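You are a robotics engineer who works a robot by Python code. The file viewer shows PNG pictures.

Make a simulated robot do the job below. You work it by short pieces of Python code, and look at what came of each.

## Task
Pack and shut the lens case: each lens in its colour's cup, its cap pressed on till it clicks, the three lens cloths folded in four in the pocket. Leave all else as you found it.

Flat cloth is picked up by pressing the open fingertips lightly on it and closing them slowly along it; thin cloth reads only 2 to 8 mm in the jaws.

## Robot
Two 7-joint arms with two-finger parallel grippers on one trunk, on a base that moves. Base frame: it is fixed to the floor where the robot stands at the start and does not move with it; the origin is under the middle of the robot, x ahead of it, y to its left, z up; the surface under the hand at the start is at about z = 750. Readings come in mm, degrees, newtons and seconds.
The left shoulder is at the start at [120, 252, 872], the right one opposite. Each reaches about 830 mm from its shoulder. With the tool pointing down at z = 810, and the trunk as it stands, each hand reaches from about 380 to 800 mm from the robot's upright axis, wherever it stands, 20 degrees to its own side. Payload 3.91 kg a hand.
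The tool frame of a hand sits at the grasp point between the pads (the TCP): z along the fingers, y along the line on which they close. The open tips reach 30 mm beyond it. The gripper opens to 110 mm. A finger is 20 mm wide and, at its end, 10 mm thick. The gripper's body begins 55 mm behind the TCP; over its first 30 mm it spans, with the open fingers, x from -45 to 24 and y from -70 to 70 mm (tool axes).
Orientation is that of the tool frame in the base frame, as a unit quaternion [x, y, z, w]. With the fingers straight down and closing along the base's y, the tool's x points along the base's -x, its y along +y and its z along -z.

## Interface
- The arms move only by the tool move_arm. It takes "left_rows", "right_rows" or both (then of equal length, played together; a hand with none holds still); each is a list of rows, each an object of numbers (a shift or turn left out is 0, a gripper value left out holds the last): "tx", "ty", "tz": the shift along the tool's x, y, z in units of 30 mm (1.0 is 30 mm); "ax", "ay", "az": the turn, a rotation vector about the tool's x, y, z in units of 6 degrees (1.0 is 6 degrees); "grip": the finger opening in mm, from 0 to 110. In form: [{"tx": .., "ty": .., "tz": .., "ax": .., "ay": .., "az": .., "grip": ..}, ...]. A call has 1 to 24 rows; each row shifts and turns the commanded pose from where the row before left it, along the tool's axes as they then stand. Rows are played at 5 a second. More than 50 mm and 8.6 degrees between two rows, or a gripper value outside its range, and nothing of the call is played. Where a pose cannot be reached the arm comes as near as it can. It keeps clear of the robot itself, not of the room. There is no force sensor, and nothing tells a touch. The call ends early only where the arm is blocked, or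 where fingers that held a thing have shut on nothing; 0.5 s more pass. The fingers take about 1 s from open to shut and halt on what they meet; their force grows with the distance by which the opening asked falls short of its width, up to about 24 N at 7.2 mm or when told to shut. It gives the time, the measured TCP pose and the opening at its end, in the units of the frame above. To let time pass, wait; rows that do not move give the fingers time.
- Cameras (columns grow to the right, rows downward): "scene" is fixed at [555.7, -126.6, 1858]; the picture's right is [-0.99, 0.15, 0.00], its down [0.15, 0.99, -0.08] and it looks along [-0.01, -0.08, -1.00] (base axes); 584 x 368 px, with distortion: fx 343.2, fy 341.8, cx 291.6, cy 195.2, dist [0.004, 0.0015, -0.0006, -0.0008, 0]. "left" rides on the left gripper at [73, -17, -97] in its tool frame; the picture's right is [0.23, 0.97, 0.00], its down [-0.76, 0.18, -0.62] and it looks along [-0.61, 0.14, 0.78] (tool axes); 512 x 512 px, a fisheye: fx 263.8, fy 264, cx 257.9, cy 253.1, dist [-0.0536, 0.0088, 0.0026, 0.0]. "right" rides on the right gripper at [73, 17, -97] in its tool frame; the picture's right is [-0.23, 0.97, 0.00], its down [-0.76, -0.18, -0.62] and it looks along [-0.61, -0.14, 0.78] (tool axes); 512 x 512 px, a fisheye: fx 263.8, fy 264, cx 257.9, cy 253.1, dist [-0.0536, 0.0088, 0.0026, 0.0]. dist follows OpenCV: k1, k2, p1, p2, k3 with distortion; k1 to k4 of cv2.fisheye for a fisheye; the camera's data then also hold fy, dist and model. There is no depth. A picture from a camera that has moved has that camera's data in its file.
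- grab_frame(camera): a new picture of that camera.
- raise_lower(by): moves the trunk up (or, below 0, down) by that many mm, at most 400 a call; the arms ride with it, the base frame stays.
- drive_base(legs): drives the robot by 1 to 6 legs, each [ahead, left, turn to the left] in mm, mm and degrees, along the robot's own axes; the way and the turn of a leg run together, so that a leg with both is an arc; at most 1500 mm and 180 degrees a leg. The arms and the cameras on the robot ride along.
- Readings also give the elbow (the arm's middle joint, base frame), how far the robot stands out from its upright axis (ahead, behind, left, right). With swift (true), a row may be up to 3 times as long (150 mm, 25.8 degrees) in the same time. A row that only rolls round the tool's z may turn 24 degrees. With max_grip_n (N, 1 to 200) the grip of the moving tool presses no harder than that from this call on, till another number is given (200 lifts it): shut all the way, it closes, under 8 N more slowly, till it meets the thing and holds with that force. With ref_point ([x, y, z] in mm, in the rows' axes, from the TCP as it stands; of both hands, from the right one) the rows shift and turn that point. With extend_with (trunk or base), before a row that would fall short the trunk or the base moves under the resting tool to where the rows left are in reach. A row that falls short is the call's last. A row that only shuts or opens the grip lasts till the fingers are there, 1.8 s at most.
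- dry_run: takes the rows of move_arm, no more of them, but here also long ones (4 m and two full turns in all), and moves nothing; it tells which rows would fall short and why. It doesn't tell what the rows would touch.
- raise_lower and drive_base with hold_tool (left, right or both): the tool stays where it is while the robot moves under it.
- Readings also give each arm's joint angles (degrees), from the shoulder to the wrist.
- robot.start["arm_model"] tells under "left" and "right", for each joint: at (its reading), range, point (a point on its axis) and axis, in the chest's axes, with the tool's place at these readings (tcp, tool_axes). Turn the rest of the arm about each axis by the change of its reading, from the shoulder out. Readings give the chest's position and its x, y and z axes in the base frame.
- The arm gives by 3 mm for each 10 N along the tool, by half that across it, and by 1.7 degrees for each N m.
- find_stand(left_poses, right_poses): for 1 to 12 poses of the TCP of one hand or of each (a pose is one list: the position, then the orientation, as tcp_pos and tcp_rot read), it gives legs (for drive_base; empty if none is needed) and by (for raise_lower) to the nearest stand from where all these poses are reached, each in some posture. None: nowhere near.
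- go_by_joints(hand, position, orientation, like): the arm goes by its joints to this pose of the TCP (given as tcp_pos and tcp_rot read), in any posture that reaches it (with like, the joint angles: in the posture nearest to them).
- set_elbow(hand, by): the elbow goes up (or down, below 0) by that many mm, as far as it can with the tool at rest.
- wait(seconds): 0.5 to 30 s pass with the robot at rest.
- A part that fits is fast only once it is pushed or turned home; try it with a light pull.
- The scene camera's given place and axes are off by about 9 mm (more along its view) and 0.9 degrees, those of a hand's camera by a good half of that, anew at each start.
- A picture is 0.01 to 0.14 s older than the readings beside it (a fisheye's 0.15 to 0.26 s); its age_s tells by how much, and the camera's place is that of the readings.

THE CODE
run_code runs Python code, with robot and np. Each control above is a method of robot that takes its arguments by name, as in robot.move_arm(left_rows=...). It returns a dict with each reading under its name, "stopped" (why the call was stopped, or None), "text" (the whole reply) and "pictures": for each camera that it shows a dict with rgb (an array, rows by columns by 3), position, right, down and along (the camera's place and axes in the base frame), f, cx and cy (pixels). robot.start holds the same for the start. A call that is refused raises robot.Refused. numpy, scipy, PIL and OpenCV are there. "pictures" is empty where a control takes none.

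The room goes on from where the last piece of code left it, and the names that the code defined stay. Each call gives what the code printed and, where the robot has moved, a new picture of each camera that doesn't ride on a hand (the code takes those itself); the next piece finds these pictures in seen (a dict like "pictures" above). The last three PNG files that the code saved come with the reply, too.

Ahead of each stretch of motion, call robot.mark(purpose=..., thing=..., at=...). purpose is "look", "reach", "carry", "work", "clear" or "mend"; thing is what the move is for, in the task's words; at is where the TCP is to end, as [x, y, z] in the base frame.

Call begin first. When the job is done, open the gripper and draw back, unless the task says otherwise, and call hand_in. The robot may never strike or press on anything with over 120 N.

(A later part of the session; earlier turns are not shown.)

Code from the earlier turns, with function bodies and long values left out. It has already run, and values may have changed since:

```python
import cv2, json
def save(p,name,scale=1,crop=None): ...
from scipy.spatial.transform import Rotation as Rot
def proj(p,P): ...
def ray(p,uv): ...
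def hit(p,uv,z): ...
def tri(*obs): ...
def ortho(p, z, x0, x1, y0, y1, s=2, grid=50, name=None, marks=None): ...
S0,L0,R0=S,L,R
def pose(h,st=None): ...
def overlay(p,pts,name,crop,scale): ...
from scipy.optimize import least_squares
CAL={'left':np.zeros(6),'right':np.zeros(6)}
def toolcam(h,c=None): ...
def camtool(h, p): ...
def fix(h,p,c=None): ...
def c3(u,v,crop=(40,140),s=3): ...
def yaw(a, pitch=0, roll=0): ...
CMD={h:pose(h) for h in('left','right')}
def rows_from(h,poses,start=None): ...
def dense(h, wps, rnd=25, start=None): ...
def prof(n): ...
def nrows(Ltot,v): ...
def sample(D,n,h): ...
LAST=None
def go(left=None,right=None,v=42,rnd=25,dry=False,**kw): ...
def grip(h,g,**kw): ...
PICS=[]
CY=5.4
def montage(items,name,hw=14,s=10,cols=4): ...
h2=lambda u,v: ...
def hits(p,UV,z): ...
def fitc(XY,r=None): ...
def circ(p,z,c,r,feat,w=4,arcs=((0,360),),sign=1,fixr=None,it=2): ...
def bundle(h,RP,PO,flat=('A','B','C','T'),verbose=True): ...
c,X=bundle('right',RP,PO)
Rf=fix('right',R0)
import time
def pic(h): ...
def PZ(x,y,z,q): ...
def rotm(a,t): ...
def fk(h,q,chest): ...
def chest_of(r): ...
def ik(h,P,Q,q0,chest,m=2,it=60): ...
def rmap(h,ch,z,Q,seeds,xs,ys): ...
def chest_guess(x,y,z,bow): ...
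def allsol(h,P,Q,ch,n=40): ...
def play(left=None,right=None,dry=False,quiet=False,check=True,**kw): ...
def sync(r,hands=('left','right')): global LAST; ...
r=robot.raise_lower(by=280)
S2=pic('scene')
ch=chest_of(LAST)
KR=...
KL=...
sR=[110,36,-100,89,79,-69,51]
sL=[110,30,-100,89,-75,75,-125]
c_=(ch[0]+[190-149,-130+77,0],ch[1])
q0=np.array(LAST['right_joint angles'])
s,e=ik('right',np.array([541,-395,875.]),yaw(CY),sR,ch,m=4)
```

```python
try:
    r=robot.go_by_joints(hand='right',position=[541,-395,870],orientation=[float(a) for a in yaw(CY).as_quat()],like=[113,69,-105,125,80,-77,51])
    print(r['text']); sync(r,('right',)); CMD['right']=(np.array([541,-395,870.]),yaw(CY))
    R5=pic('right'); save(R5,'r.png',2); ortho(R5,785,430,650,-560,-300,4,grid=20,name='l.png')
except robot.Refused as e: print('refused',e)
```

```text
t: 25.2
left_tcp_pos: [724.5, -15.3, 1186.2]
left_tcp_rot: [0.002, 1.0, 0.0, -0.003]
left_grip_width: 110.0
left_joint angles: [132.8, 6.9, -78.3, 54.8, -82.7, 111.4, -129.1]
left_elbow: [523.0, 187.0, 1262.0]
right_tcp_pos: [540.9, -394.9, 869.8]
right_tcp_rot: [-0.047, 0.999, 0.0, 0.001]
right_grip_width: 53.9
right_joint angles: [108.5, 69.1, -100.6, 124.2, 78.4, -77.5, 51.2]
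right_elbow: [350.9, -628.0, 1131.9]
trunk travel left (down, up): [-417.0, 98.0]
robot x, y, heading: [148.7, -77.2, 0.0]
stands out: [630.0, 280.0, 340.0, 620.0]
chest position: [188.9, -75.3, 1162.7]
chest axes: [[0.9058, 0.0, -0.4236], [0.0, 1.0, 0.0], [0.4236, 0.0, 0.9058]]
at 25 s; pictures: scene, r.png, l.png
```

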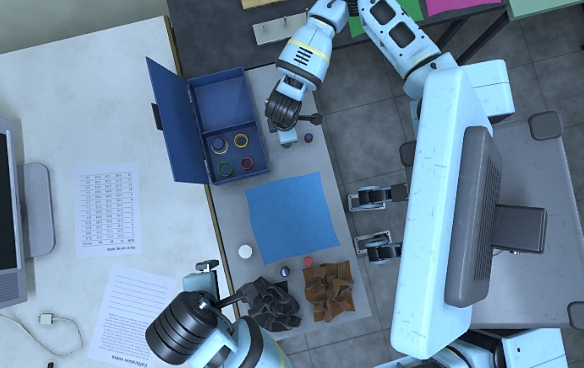

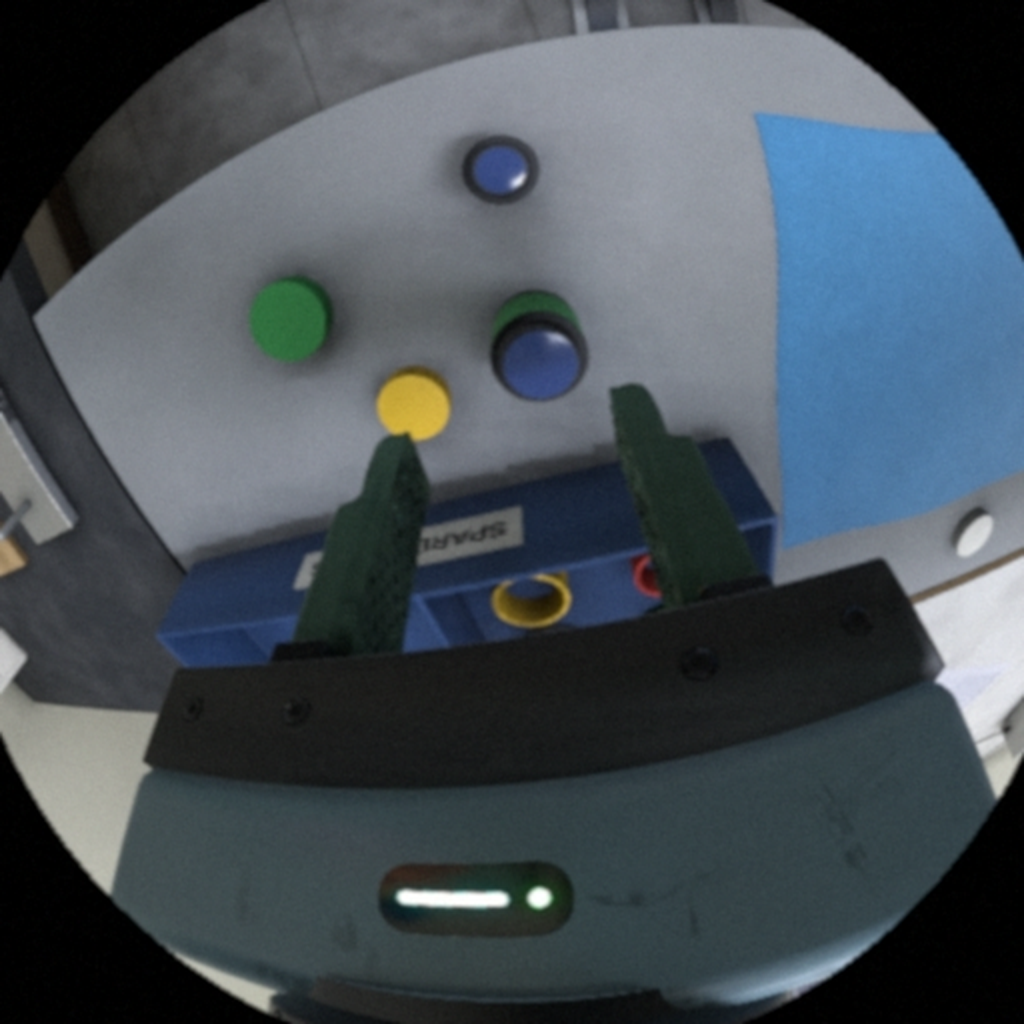

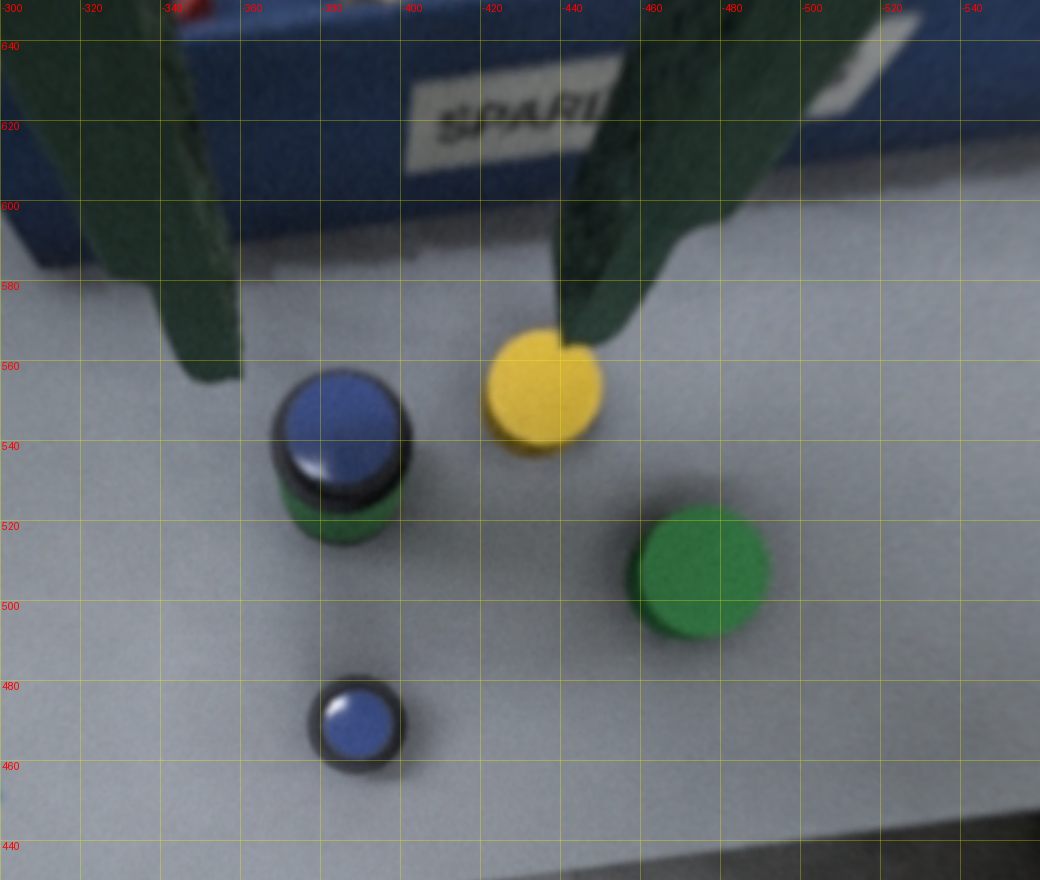

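```python
R5b=pic('right')
def track(ref,img,pts,hw=12,sr=8):
    out=[]
    a=ref.astype(np.float32).mean(-1); b=img.astype(np.float32).mean(-1)
    for u,v in pts:
        T=a[v-hw:v+hw+1,u-hw:u+hw+1]; W=b[v-hw-sr:v+hw+sr+1,u-hw-sr:u+hw+sr+1]
        m=cv2.matchTemplate(W,T,cv2.TM_CCOEFF_NORMED); j,i=np.unravel_index(m.argmax(),m.shape)
        if 0<i<2*sr and 0<j<2*sr:
            dx=.5*(m[j,i-1]-m[j,i+1])/(m[j,i-1]-2*m[j,i]+m[j,i+1]); dy=.5*(m[j-1,i]-m[j+1,i])/(m[j-1,i]-2*m[j,i]+m[j+1,i])
        else: dx=dy=0
        out.append((i-sr+dx,j-sr+dy,m.max()))
    return np.array(out)
TP={'right':[(347,332),(426,311),(146,355),(96,354),(266,449),(200,449)]}
for h,p,l in PICS:
    print(l['t'],track(R0['rgb'],p['rgb'],TP['right'])[:,:2].round(1).tolist())
```

```text
1.7 [[-0.1, 0.0], [-0.0, 0.1], [-1.0, -0.1], [-1.0, -0.5], [-0.1, 0.1], [0.2, -0.0]]
2.9 [[0.0, 0.0], [-0.1, 0.3], [-1.4, -0.3], [-0.9, -0.7], [0.0, 0.0], [0.4, -0.0]]
3.7 [[-0.0, 0.0], [-0.1, 0.3], [-1.3, -0.4], [-1.0, -0.6], [0.0, 0.0], [0.5, -0.0]]
3.7 [[-0.0, 0.0], [-0.1, 0.3], [-1.3, -0.4], [-0.9, -0.7], [0.0, 0.0], [0.4, -0.0]]
6.9 [[-0.8, 0.1], [-0.6, 0.1], [-0.9, -0.5], [-0.1, 0.3], [-1.1, -0.0], [-0.8, -0.1]]
10.9 [[-0.3, 0.1], [-0.2, 0.1], [-1.9, -1.3], [-0.1, 0.0], [-0.3, 0.0], [-0.2, -0.0]]
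12.0 [[-0.5, -0.1], [-0.4, 0.1], [-2.3, -0.5], [-0.7, 0.1], [-0.7, -0.0], [-0.6, -0.1]]
13.5 [[-0.5, -0.1], [-0.4, 0.1], [-2.2, -0.2], [-1.1, -0.2], [-0.6, 0.0], [-0.6, -0.1]]
16.1 [[-0.0, 0.1], [-0.0, 0.0], [-1.4, -0.2], [-0.3, 0.1], [-0.1, 0.1], [0.0, 0.0]]
25.2 [[2.2, 0.8], [1.1, 2.4], [1.7, 0.2], [1.0, 0.3], [2.8, -0.1], [2.5, 0.2]]
25.2 [[2.3, 1.0], [1.0, 2.4], [1.6, 0.3], [1.0, 0.3], [2.9, -0.1], [2.4, 0.1]]
at 25 s; pictures: none, as the robot has not moved
```

```python
CAL0=CAL['right'].copy()
def camshift(p):
    d=track(R0['rgb'],p['rgb'],TP['right'])
    return d[4:,:2].mean(0)
def fixR(p):
    d=camshift(p); t=toolcam('right',CAL0); c=CAL0.copy()
    c[:3]-= (d[0]*t['right']+d[1]*t['down'])*0.23
    return fix('right',p,c)
def pic(h):
    if h!='scene': time.sleep(0.3)
    p=robot.grab_frame(camera=h)['pictures'][h]
    if h=='scene': return p
    PICS.append((h,p,LAST)); return fixR(p) if h=='right' else fix(h,p)
R5=fixR(PICS[-1][1])
LM={'A':(X['A'],h2(754.5,112.5)),'T':(X['T'],h2(34,317)),'K':(X['K'],h2(156,636))}
g=circ(R5,757,hit(R5,h2(289,322),757),18.5,'green')[0]; print('gcap',g); LM['g']=(X['gcap'],proj(R5,[g[0],g[1],757]))
g=circ(R5,779,hit(R5,h2(499,168),779),8.3,'blue',w=3)[0]; print('rglass',g); LM['r']=(X['rglass'],proj(R5,[g[0],g[1],779]))
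def shifted(c,d):
    q=Rot.from_rotvec(np.radians(d[3:])); return dict(c,position=c['position']+d[:3],right=q.apply(c['right']),down=q.apply(c['down']),along=q.apply(c['along']))
f=least_squares(lambda d:np.r_[np.concatenate([(proj(shifted(R5,d),P)-uv)/.7 for P,uv in LM.values()]),d[3:]/.4],np.zeros(6)); print(f.x.round(2),f.fun.round(1))
print('gglass',circ(R5,785,[543,-385.5],14,'blue')[::2],'base',circ(R5,749,hit(R5,proj(R5,[530,-385.5,785]),749),17.5,'green',arcs=((130,230),),w=3)[::2])
print('ycap',circ(R5,757,hit(R5,h2(414,407),757),16,'yellow')[::2])
print('gglass R0',circ(Rf,785,hit(Rf,h2(608,423),785),14,'blue')[::2])
montage([('g',R5,h2(538,348))],'r.png',hw=40,s=10,cols=1)
```

```text
gcap [ 513.5  -490.84   19.07]
rglass [ 468.91 -390.18    8.45]
[ 0.89 -4.12 -2.   -0.16  0.19 -0.97] [-0.2 -0.  -0.9 -0.9  0.  -0.3 -0.1  0.3  0.4  0.5 -0.4  0.5 -2.4]
gglass (array([ 542.55, -385.99,   13.73]), np.float64(0.97)) base (array([ 542.82, -386.12,   18.49]), np.float64(1.0))
ycap (array([ 566.49, -444.61,   16.56]), np.float64(0.85))
gglass R0 (array([ 542.27, -393.2 ,   13.41]), np.float64(0.89))
at 25 s; pictures: r.png
```

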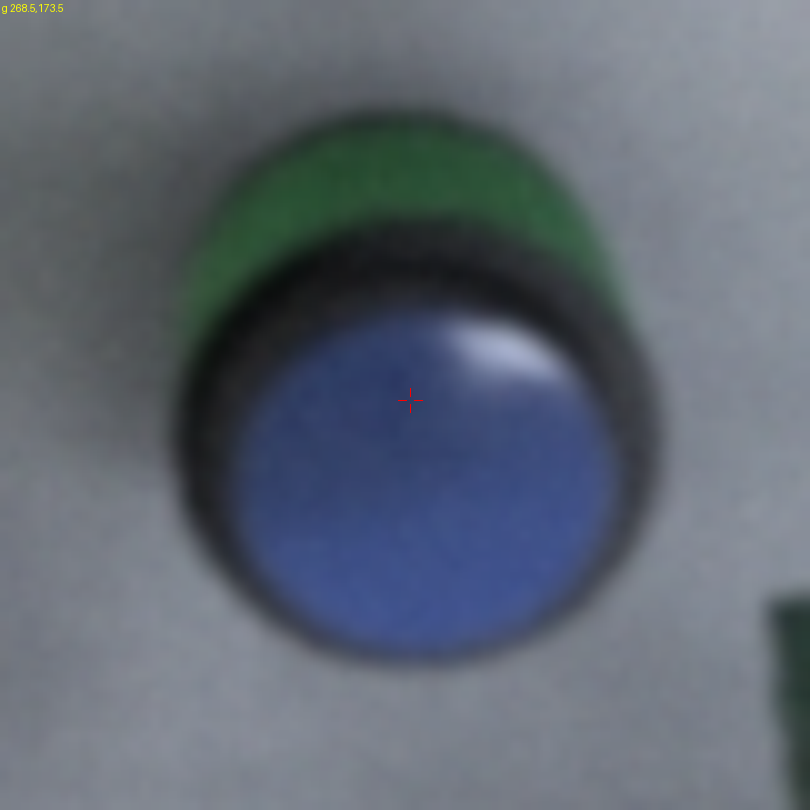

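```python
robot.mark(purpose='reach',thing='green lens',at=[542,-386,800])
go(right=[([542,-386,835],),([542,-386,800],)],v=25,rnd=10)
r=grip('right',0)
Rb=pic('right'); print(circ(Rb,787,[542,-386],13.6,'blue')[::2],Rb['P']); save(Rb,'l.png',3,(100,100,412,350))
assert r['right_grip_width']>33
robot.mark(purpose='carry',thing='green lens',at=[748,-334,806])
go(right=[([548,-386,890],),([690,-345,893],),([748,-333,858],)])
R6=pic('right'); save(R6,'r.png',2); ortho(R6,769,660,830,-470,-260,5,grid=20,name='s.png')
```

```text
right t=26.5 [ 545.1 -381.7  811.4] err [ 3.1  4.3 11.4] [ 1.7 -0.3 -0.1] grip 55.0 J [100.7, 65.2, -102.1, 119.2, 72.6, -69.8, 52.1]
right t=27.4 [ 544.7 -381.8  813.5] err [ 2.7  4.2 13.5] [ 0.7 -0.4 -0. ] grip 0.0 J [101.0, 64.9, -102.1, 119.5, 72.1, -70.9, 52.7]
(array([ 542.97, -388.84,   13.2 ]), np.float64(0.32)) [ 543.41436316 -382.10662148  814.34799982]
Traceback (most recent call last):
  File "code27", line 6, in <module>
    assert r['right_grip_width']>33
           ^^^^^^^^^^^^^^^^^^^^^^^^
AssertionError
at 27 s; pictures: scene, l.png
```

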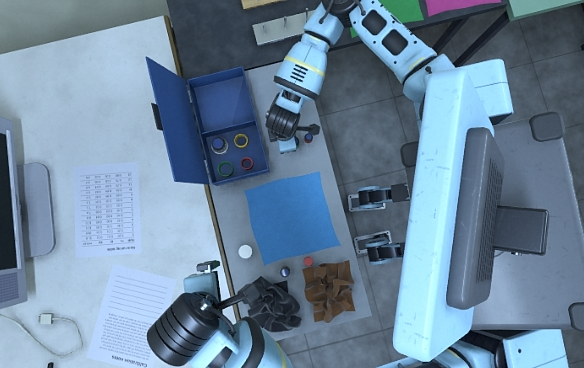

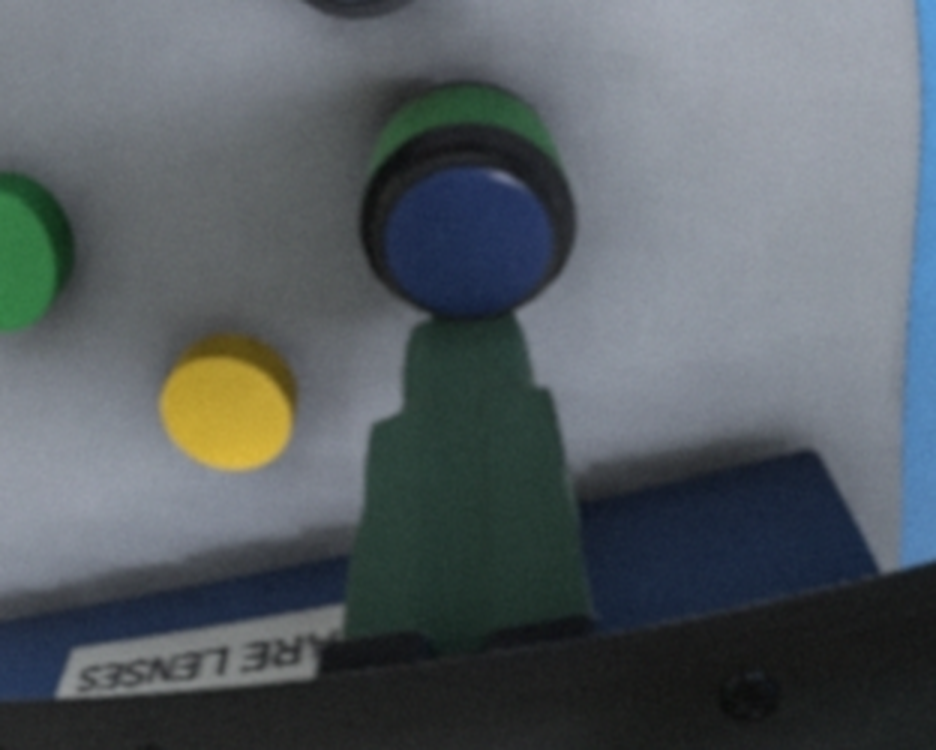

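```python
print(LAST['text'])
Rb=pic('right'); save(Rb,'r.png',2); ortho(Rb,757,430,650,-560,-260,4,grid=20,name='l.png'); S3=pic('scene'); save(S3,'s.png',6,(230,40,380,200))
print(camshift(PICS[-1][1]))
```

```text
t: 27.4
left_tcp_pos: [722.8, -13.5, 1186.6]
left_tcp_rot: [0.002, 1.0, -0.001, -0.002]
left_grip_width: 110.0
left_joint angles: [132.7, 7.0, -78.3, 54.9, -82.7, 111.4, -129.0]
left_elbow: [523.0, 188.1, 1260.9]
right_tcp_pos: [544.7, -381.8, 813.5]
right_tcp_rot: [-0.047, 0.999, 0.006, 0.004]
right_grip_width: 0.0
right_joint angles: [101.0, 64.9, -102.1, 119.5, 72.1, -70.9, 52.7]
right_elbow: [367.9, -616.0, 1108.1]
right joints allow a turn about the tool's z of: [120.0, -230.0]
trunk travel left (down, up): [-417.0, 98.0]
robot x, y, heading: [148.7, -77.2, 0.0]
stands out: [630.0, 280.0, 340.0, 610.0]
chest position: [187.3, -73.7, 1163.2]
chest axes: [[0.9065, -0.0007, -0.4222], [0.0, 1.0, -0.0016], [0.4222, 0.0014, 0.9065]]
[2.89082313 0.04185311]
at 27 s; pictures: r.png, l.png, s.png
```

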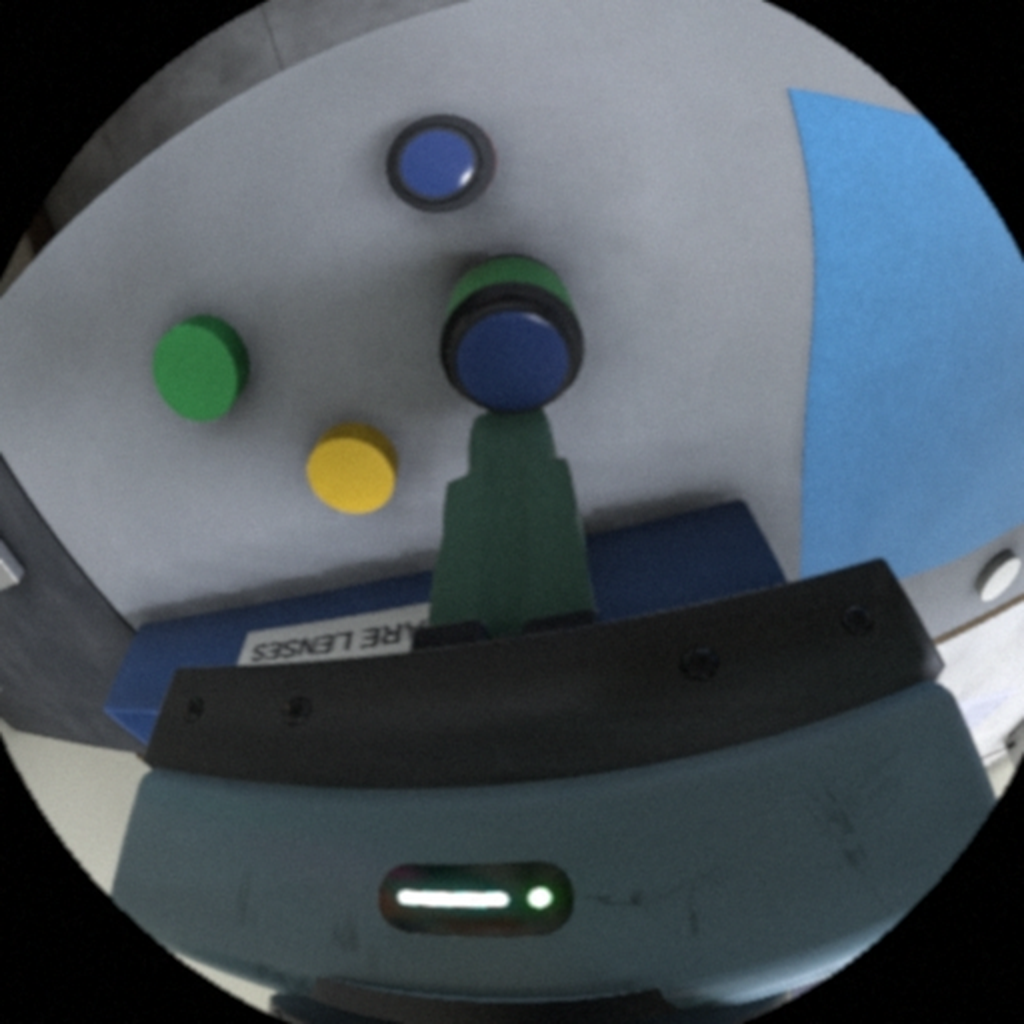

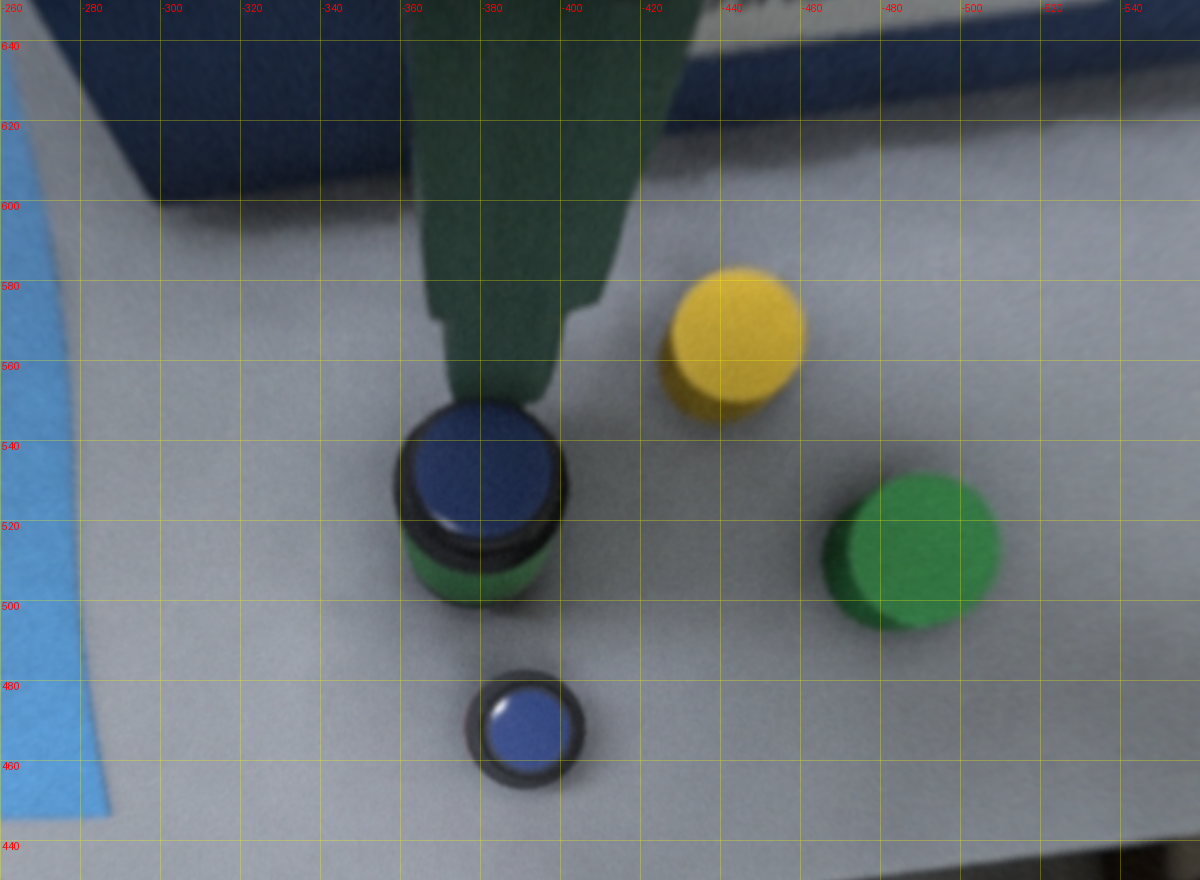

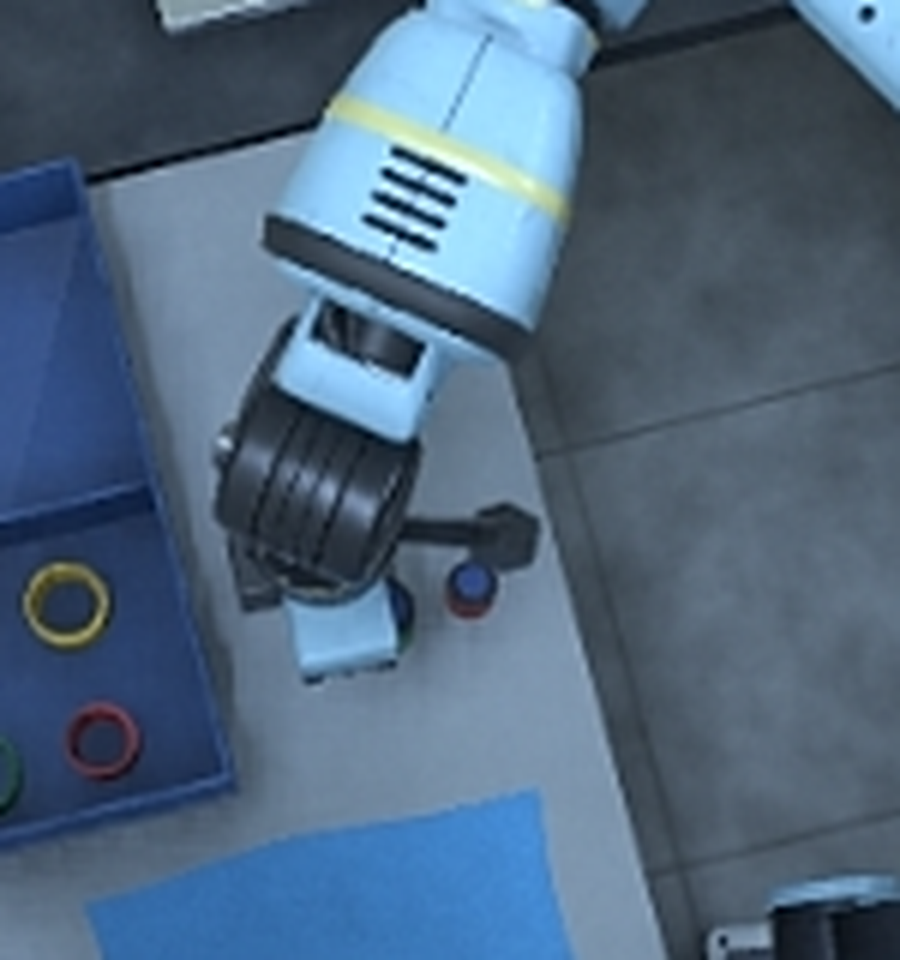

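```python
robot.mark(purpose='mend',thing='green lens',at=[521,-379,802])
q=yaw(CY)
play(right=[([543.5,-384,812],q,None),([543.5,-384,826],q,None),([540,-383,842],q,66),([529,-381,850],q,None),([521,-379,850],q,None)])
R5=pic('right'); save(R5,'r.png',2); ortho(R5,788,430,650,-520,-280,4,grid=20,name='l.png')
print('gglass',circ(R5,788,[521,-379],13.6,'blue')[::2],R5['P'])
```

```text
right t=28.8 [ 521.1 -378.9  851. ] err [0.1 0.1 1. ] [ 0.1  0.  -0. ] grip 66.0 J [105.1, 68.3, -101.4, 127.4, 74.3, -75.9, 56.0]
gglass (array([ 515.32, -379.61,   13.52]), np.float64(1.0)) [ 519.78171353 -379.27497102  851.69625271]
at 29 s; pictures: scene, r.png, l.png
```

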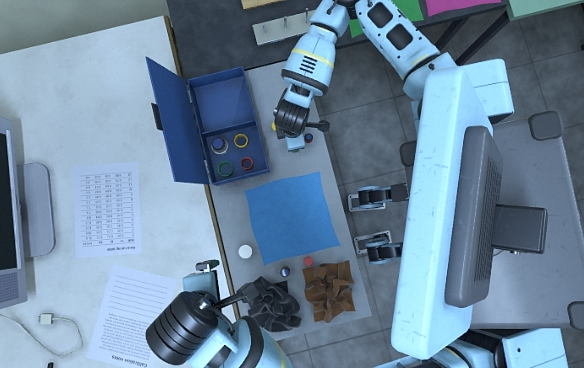

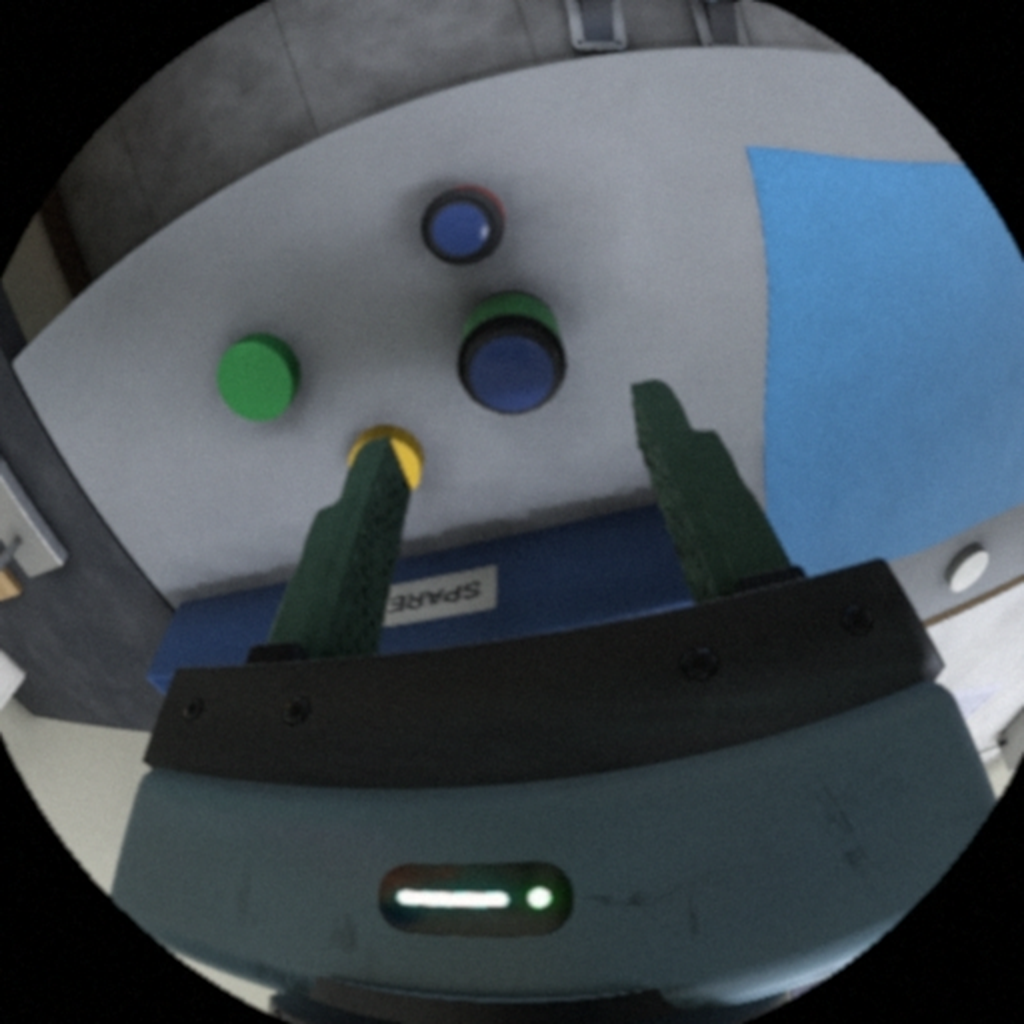

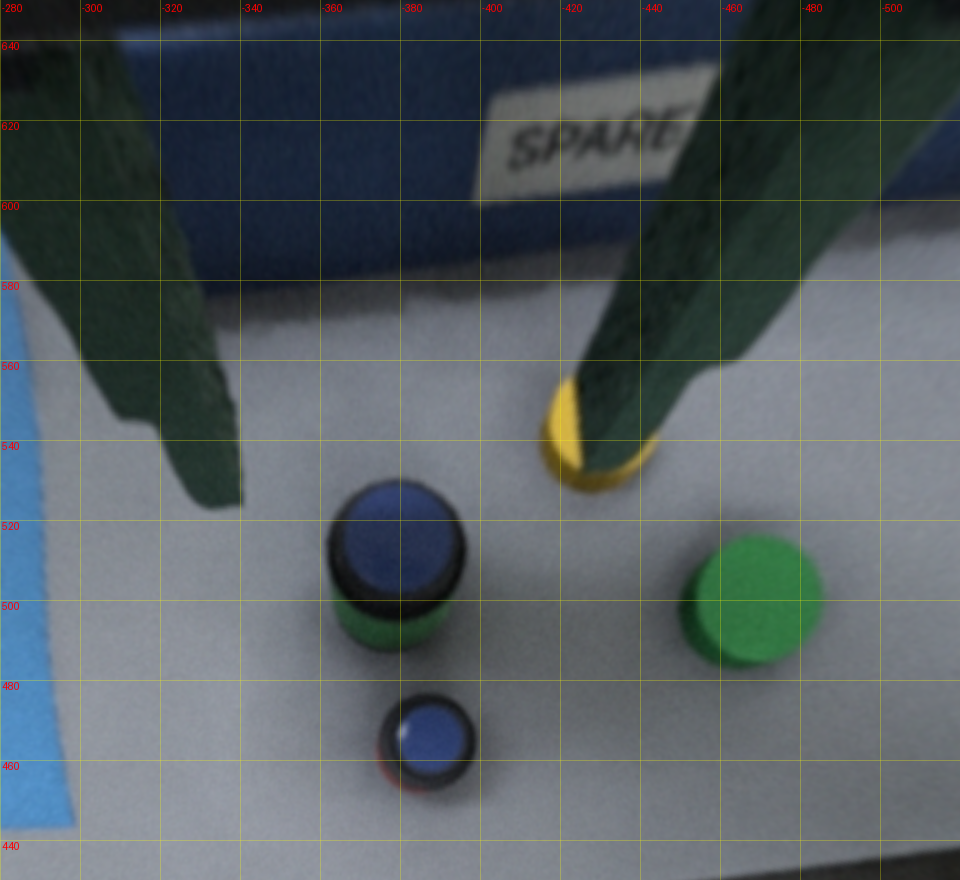

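```python
def err(h='right'): return pose(h,LAST)[0]-CMD[h][0]
robot.mark(purpose='reach',thing='green lens',at=[515.5,-379.6,801])
go(right=[([515.5,-379.6,838],),([515.5,-379.6,801],)],v=13,rnd=6)
assert np.linalg.norm(err())<2.5
r=grip('right',0)
Rb=pic('right'); print(circ(Rb,788,[515.5,-379.6],13.6,'blue')[::2],Rb['P']); save(Rb,'l.png',3,(100,100,412,350))
assert r['right_grip_width']>33
robot.mark(purpose='carry',thing='green lens',at=[748,-334,806])
go(right=[([522,-378,892],),([690,-345,895],),([748,-333,860],)])
R6=pic('right'); save(R6,'r.png',2); ortho(R6,769,660,830,-470,-260,5,grid=20,name='s.png')
```

```text
right t=30.0 [ 515.7 -379.2  801.1] err [0.2 0.4 0.1] [ 0.3  0.2 -0. ] grip 66.0 J [98.9, 66.4, -103.6, 124.1, 68.0, -70.6, 56.8]
right t=31.1 [ 515.8 -379.2  801.3] err [0.3 0.4 0.3] [ 0.3  0.1 -0. ] grip 35.9 J [98.9, 66.4, -103.6, 124.1, 68.0, -70.6, 56.8]
(array([ 517.73, -379.73,   13.46]), np.float64(1.0)) [ 514.68558917 -379.56552159  802.02510579]
right t=33.8 [ 747.9 -333.4  859.8] err [-0.1 -0.4 -0.2] [ 0.1 -0.1 -0. ] grip 35.9 J [107.6, 35.4, -96.1, 72.9, 87.2, -78.1, 32.8]
at 34 s; pictures: scene, l.png, r.png, s.png
```

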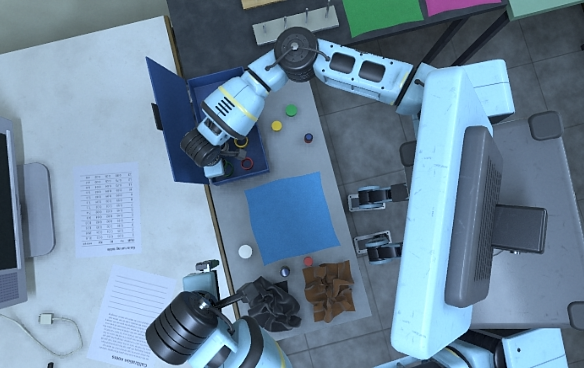

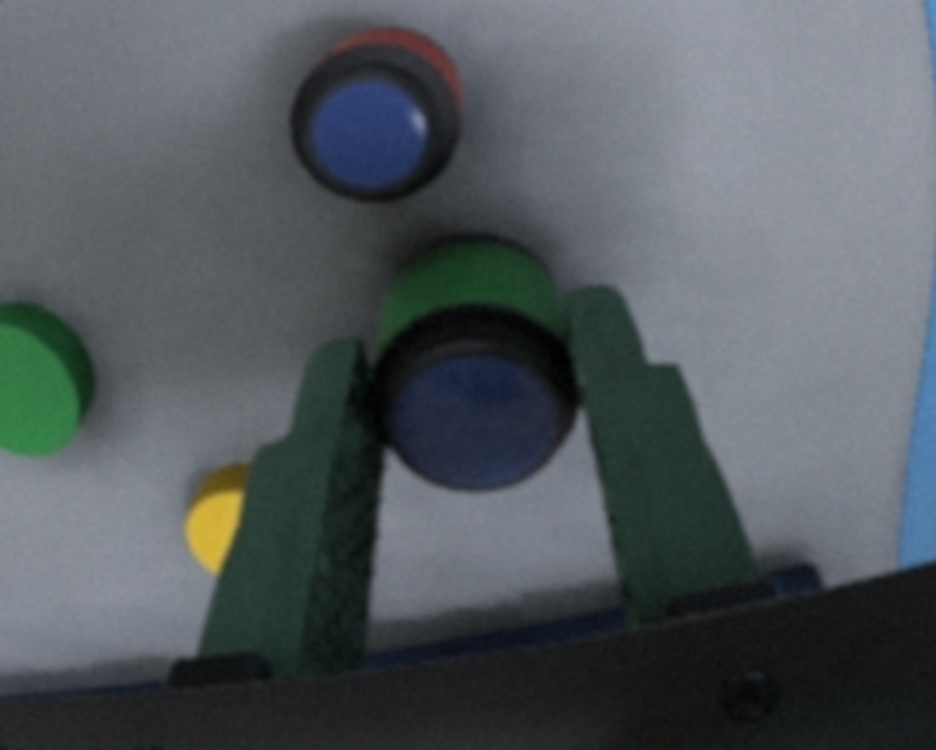

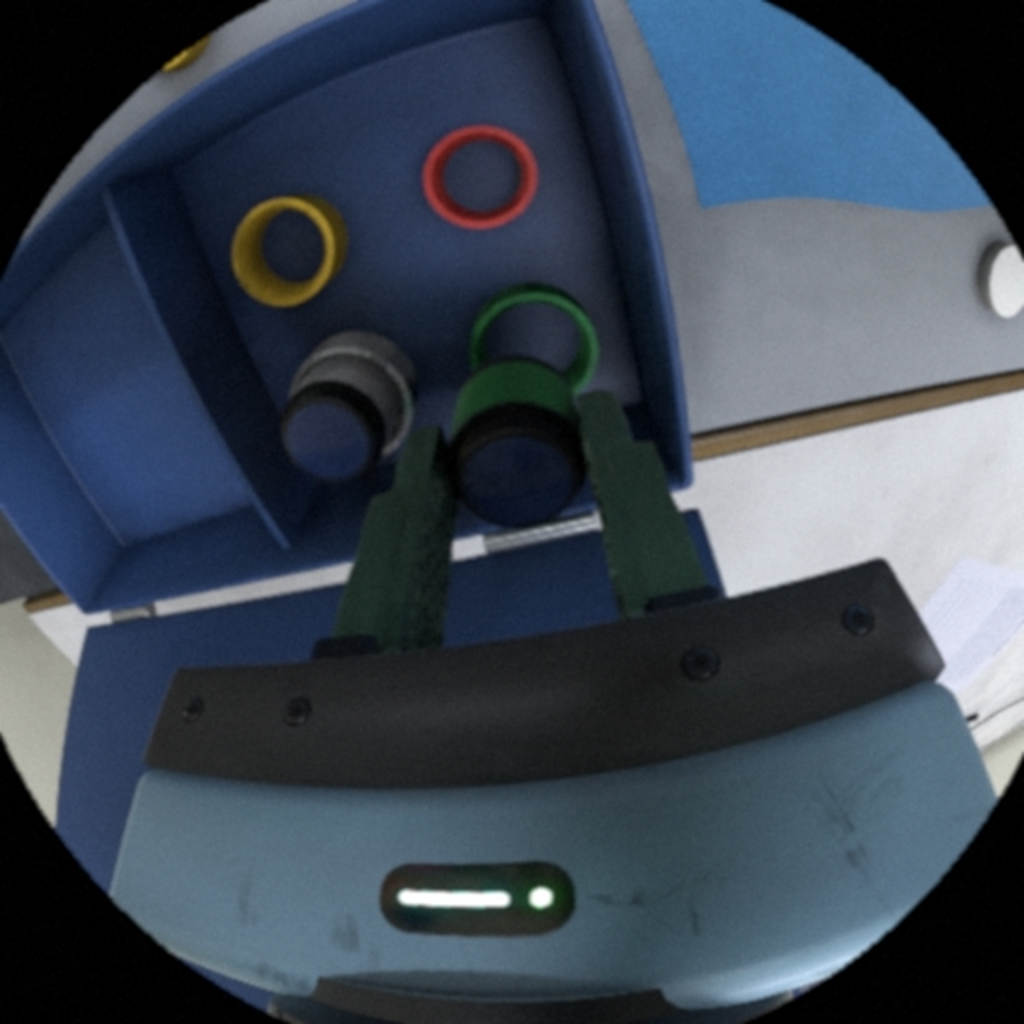

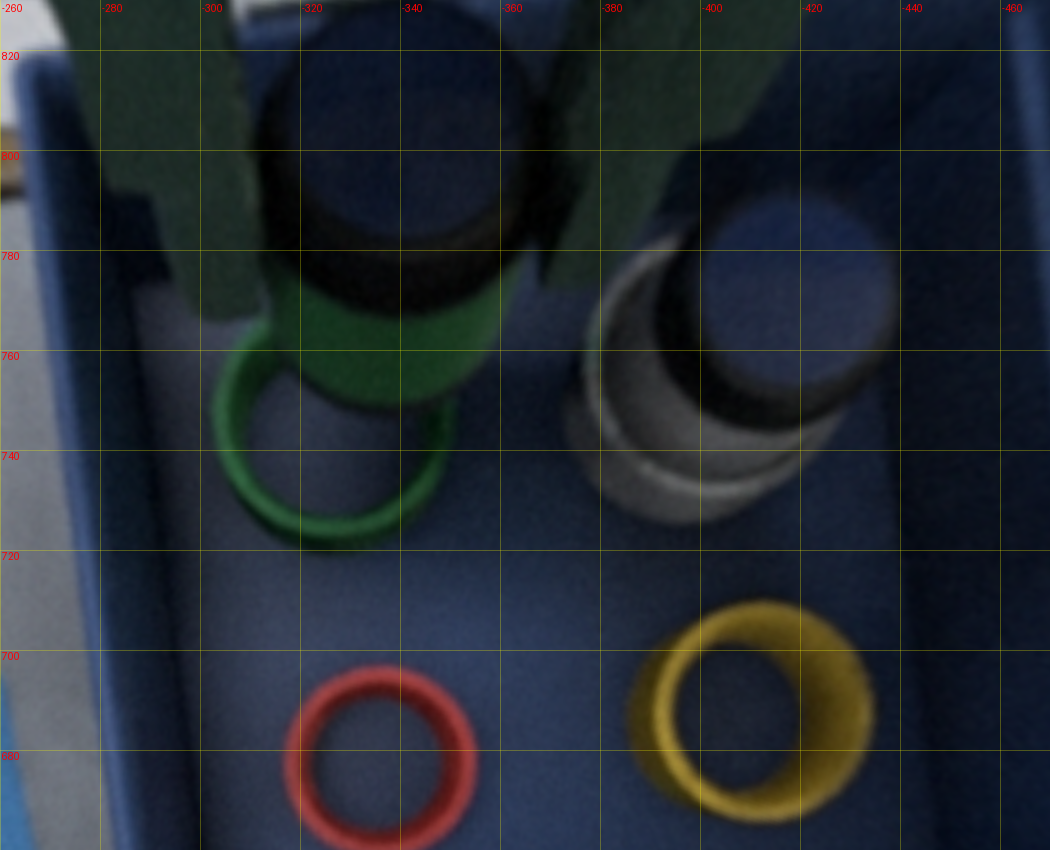

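```python
print('green outer',circ(R6,769,[747,-327],24.3,'green',w=2,arcs=((70,130),(220,270)))[::2])
print('green inner',circ(R6,769,[747,-327],20.5,'green',w=2,arcs=((130,230),),sign=-1)[::2])
print('yellow',circ(R6,769,[687,-413],22,'yellow',w=2,arcs=((190,400),))[::2]); print('red',circ(R6,769,[678,-336],19.5,'red',w=2)[::2])
print('lens glass',circ(R6,R6['P'][2]-14,R6['P']+[3,0,0],13.5,'blue')[::2],R6['P'])
print('lens base',circ(R6,R6['P'][2]-53,R6['P']+[3,0,0],18.5,'green',w=2,arcs=((135,225),))[::2])
print('white glass',circ(R6,795,hit(R6,h2(326,436),795),16.3,'blue')[::2])
```

```text
green outer (array([ 746.82, -326.87,   24.34]), np.float64(1.0))
green inner (array([ 746.18, -326.8 ,   19.8 ]), np.float64(1.0))
yellow (array([ 687.61, -412.42,   21.9 ]), np.float64(1.0))
red (array([ 677.41, -336.1 ,   19.25]), np.float64(1.0))
lens glass (array([ 749.58, -334.42,   13.49]), np.float64(0.82)) [ 746.55851935 -334.14674777  860.5289976 ]
lens base (array([ 752.25, -334.3 ,   19.21]), np.float64(0.89))
white glass (array([ 757.59, -405.48,   16.11]), np.float64(0.94))
at 34 s; pictures: none, as the robot has not moved
```

```python
go(right=[([744.2,-325.7,848],),([744.2,-325.7,829],)],v=12,rnd=5)
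R6=pic('right'); save(R6,'r.png',3,(100,100,412,350))
print('green outer',circ(R6,769,[747,-327],24.3,'green',w=2,arcs=((100,130),(220,250)))[::2])
print('lens glass',circ(R6,R6['P'][2]-14,R6['P']+[3,0,0],13.5,'blue')[::2],R6['P'])
ortho(R6,769,700,790,-380,-280,8,grid=10,name='s.png',marks=[(746.8,-326.9,24.3),(746.8,-326.9,20.3)]);
```

```text
right t=34.9 [ 744.1 -326.2  828.9] err [-0.1 -0.5 -0.1] [ 0.2 -0.1 -0. ] grip 35.9 J [104.5, 34.1, -96.3, 71.8, 85.5, -75.4, 33.3]
green outer (array([ 743.76, -325.06,   23.2 ]), np.float64(0.92))
lens glass (array([ 746.2, -326.5,   13.6]), np.float64(0.92)) [ 743.0373303  -326.38029561  829.78572997]
at 35 s; pictures: scene, r.png, s.png
```

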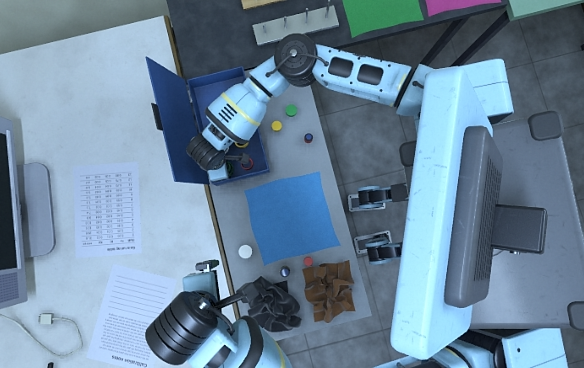

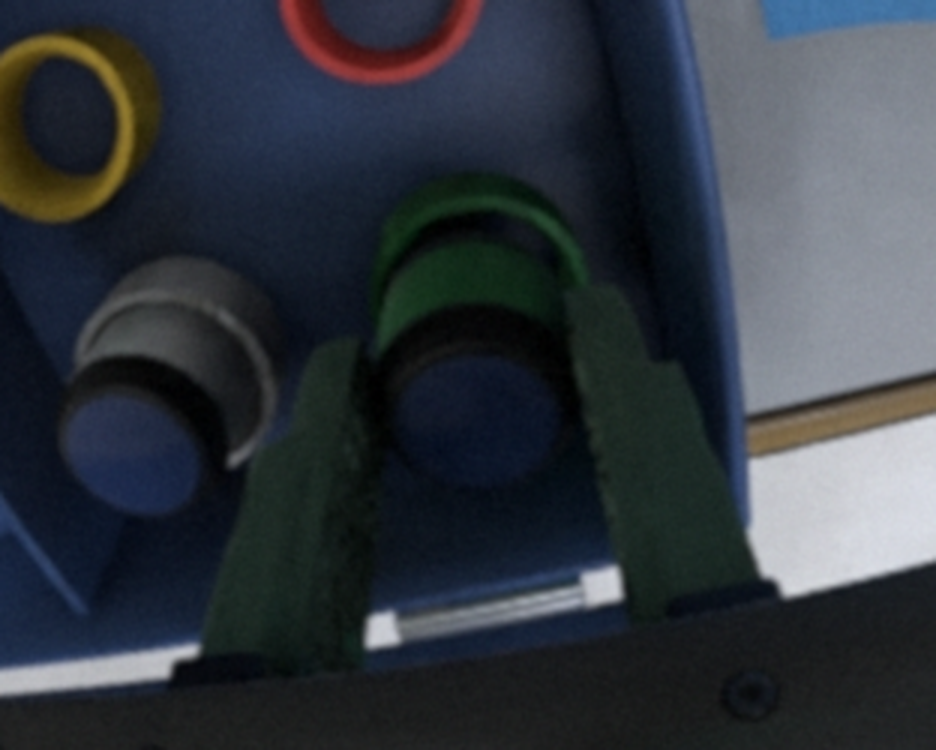

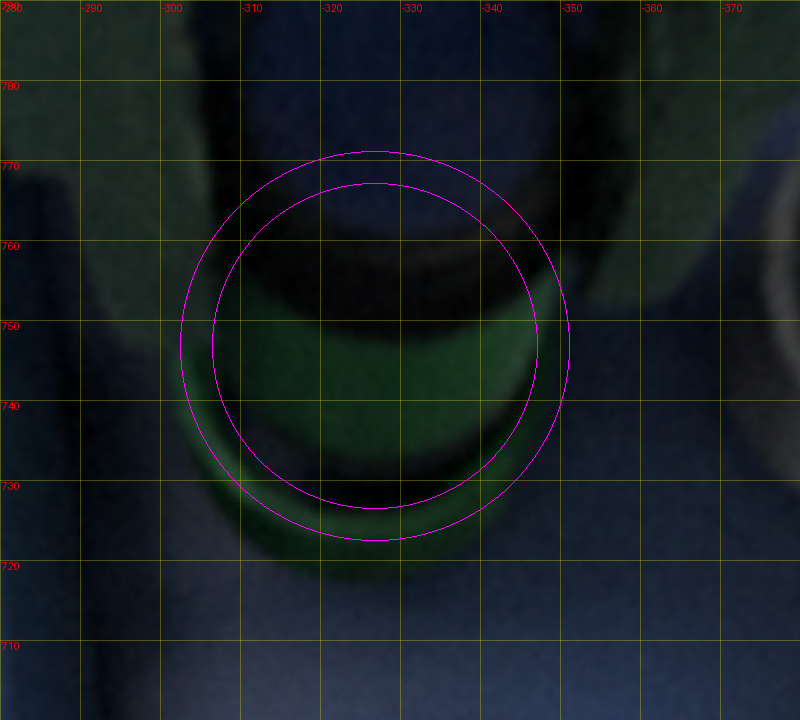

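```python
go(right=[([743.9,-325.4,805],)],v=8)
Ra=pic('right'); save(Ra,'r.png',3,(100,100,412,350))
```

```text
right t=36.2 [ 743.9 -324.9  806.5] err [0.  0.5 1.5] [-0.2 -0.  -0. ] grip 35.9 J [102.2, 32.8, -96.5, 69.6, 84.2, -73.8, 32.8]
at 36 s; pictures: scene, r.png
```

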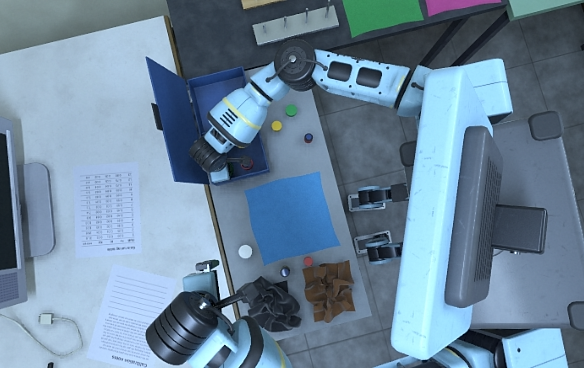

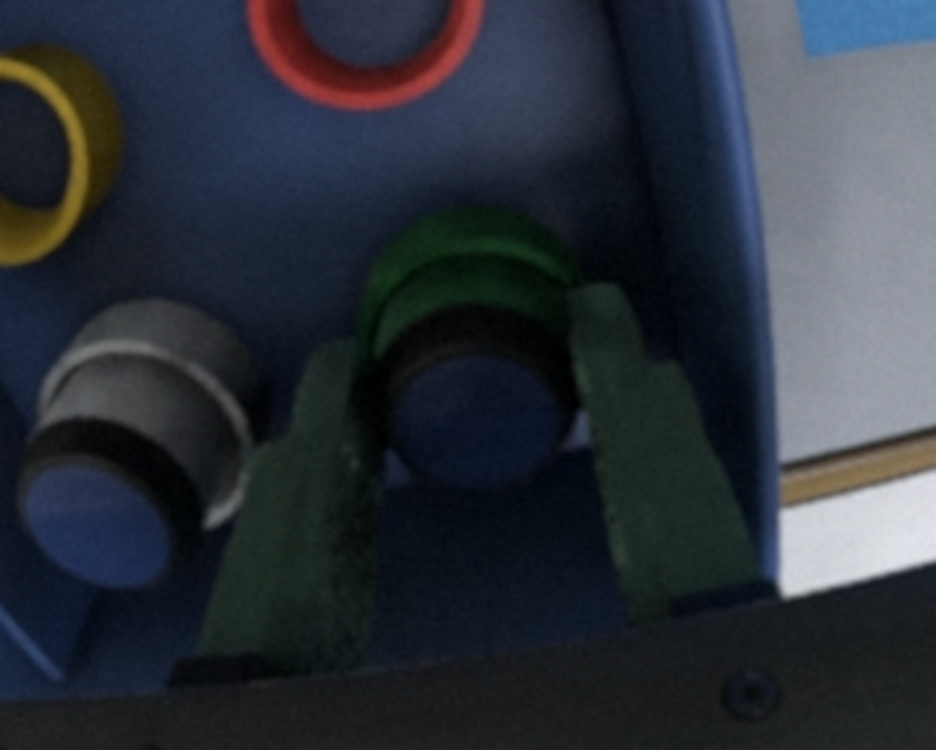

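```python
robot.mark(purpose='clear',thing='green lens',at=[744,-325,860])
grip('right',46)
robot.mark(purpose='reach',thing='red lens',at=[469,-390,798])
go(right=[([743,-325.4,878],),([600,-360,878],None,58),([469,-390,845],)])
R7=pic('right'); save(R7,'r.png',2); ortho(R7,781,420,560,-460,-320,6,grid=10,name='s.png')
print('rglass',circ(R7,781,[469,-390],8.4,'blue',w=3)[::2],R7['P'])
print('base',circ(R7,750,[469,-390],13.5,'red',w=3,arcs=((130,230),))[::2])
```

```text
right t=36.8 [ 743.7 -326.   804.2] err [-0.2 -0.6 -0.8] [-0.2 -0.  -0. ] grip 45.8 J [102.0, 32.9, -96.6, 69.6, 84.1, -73.6, 32.8]
right t=39.5 [ 468.4 -390.3  845.3] err [-0.6 -0.3  0.3] [ 0.3  0.  -0. ] grip 57.9 J [103.6, 75.7, -104.2, 136.4, 69.3, -74.7, 58.5]
rglass (array([ 468.09, -388.24,    8.41]), np.float64(1.0)) [ 467.23215176 -390.56844683  845.70385394]
base (array([ 469.2 , -388.4 ,   13.12]), np.float64(1.0))
at 39 s; pictures: scene, r.png, s.png
```

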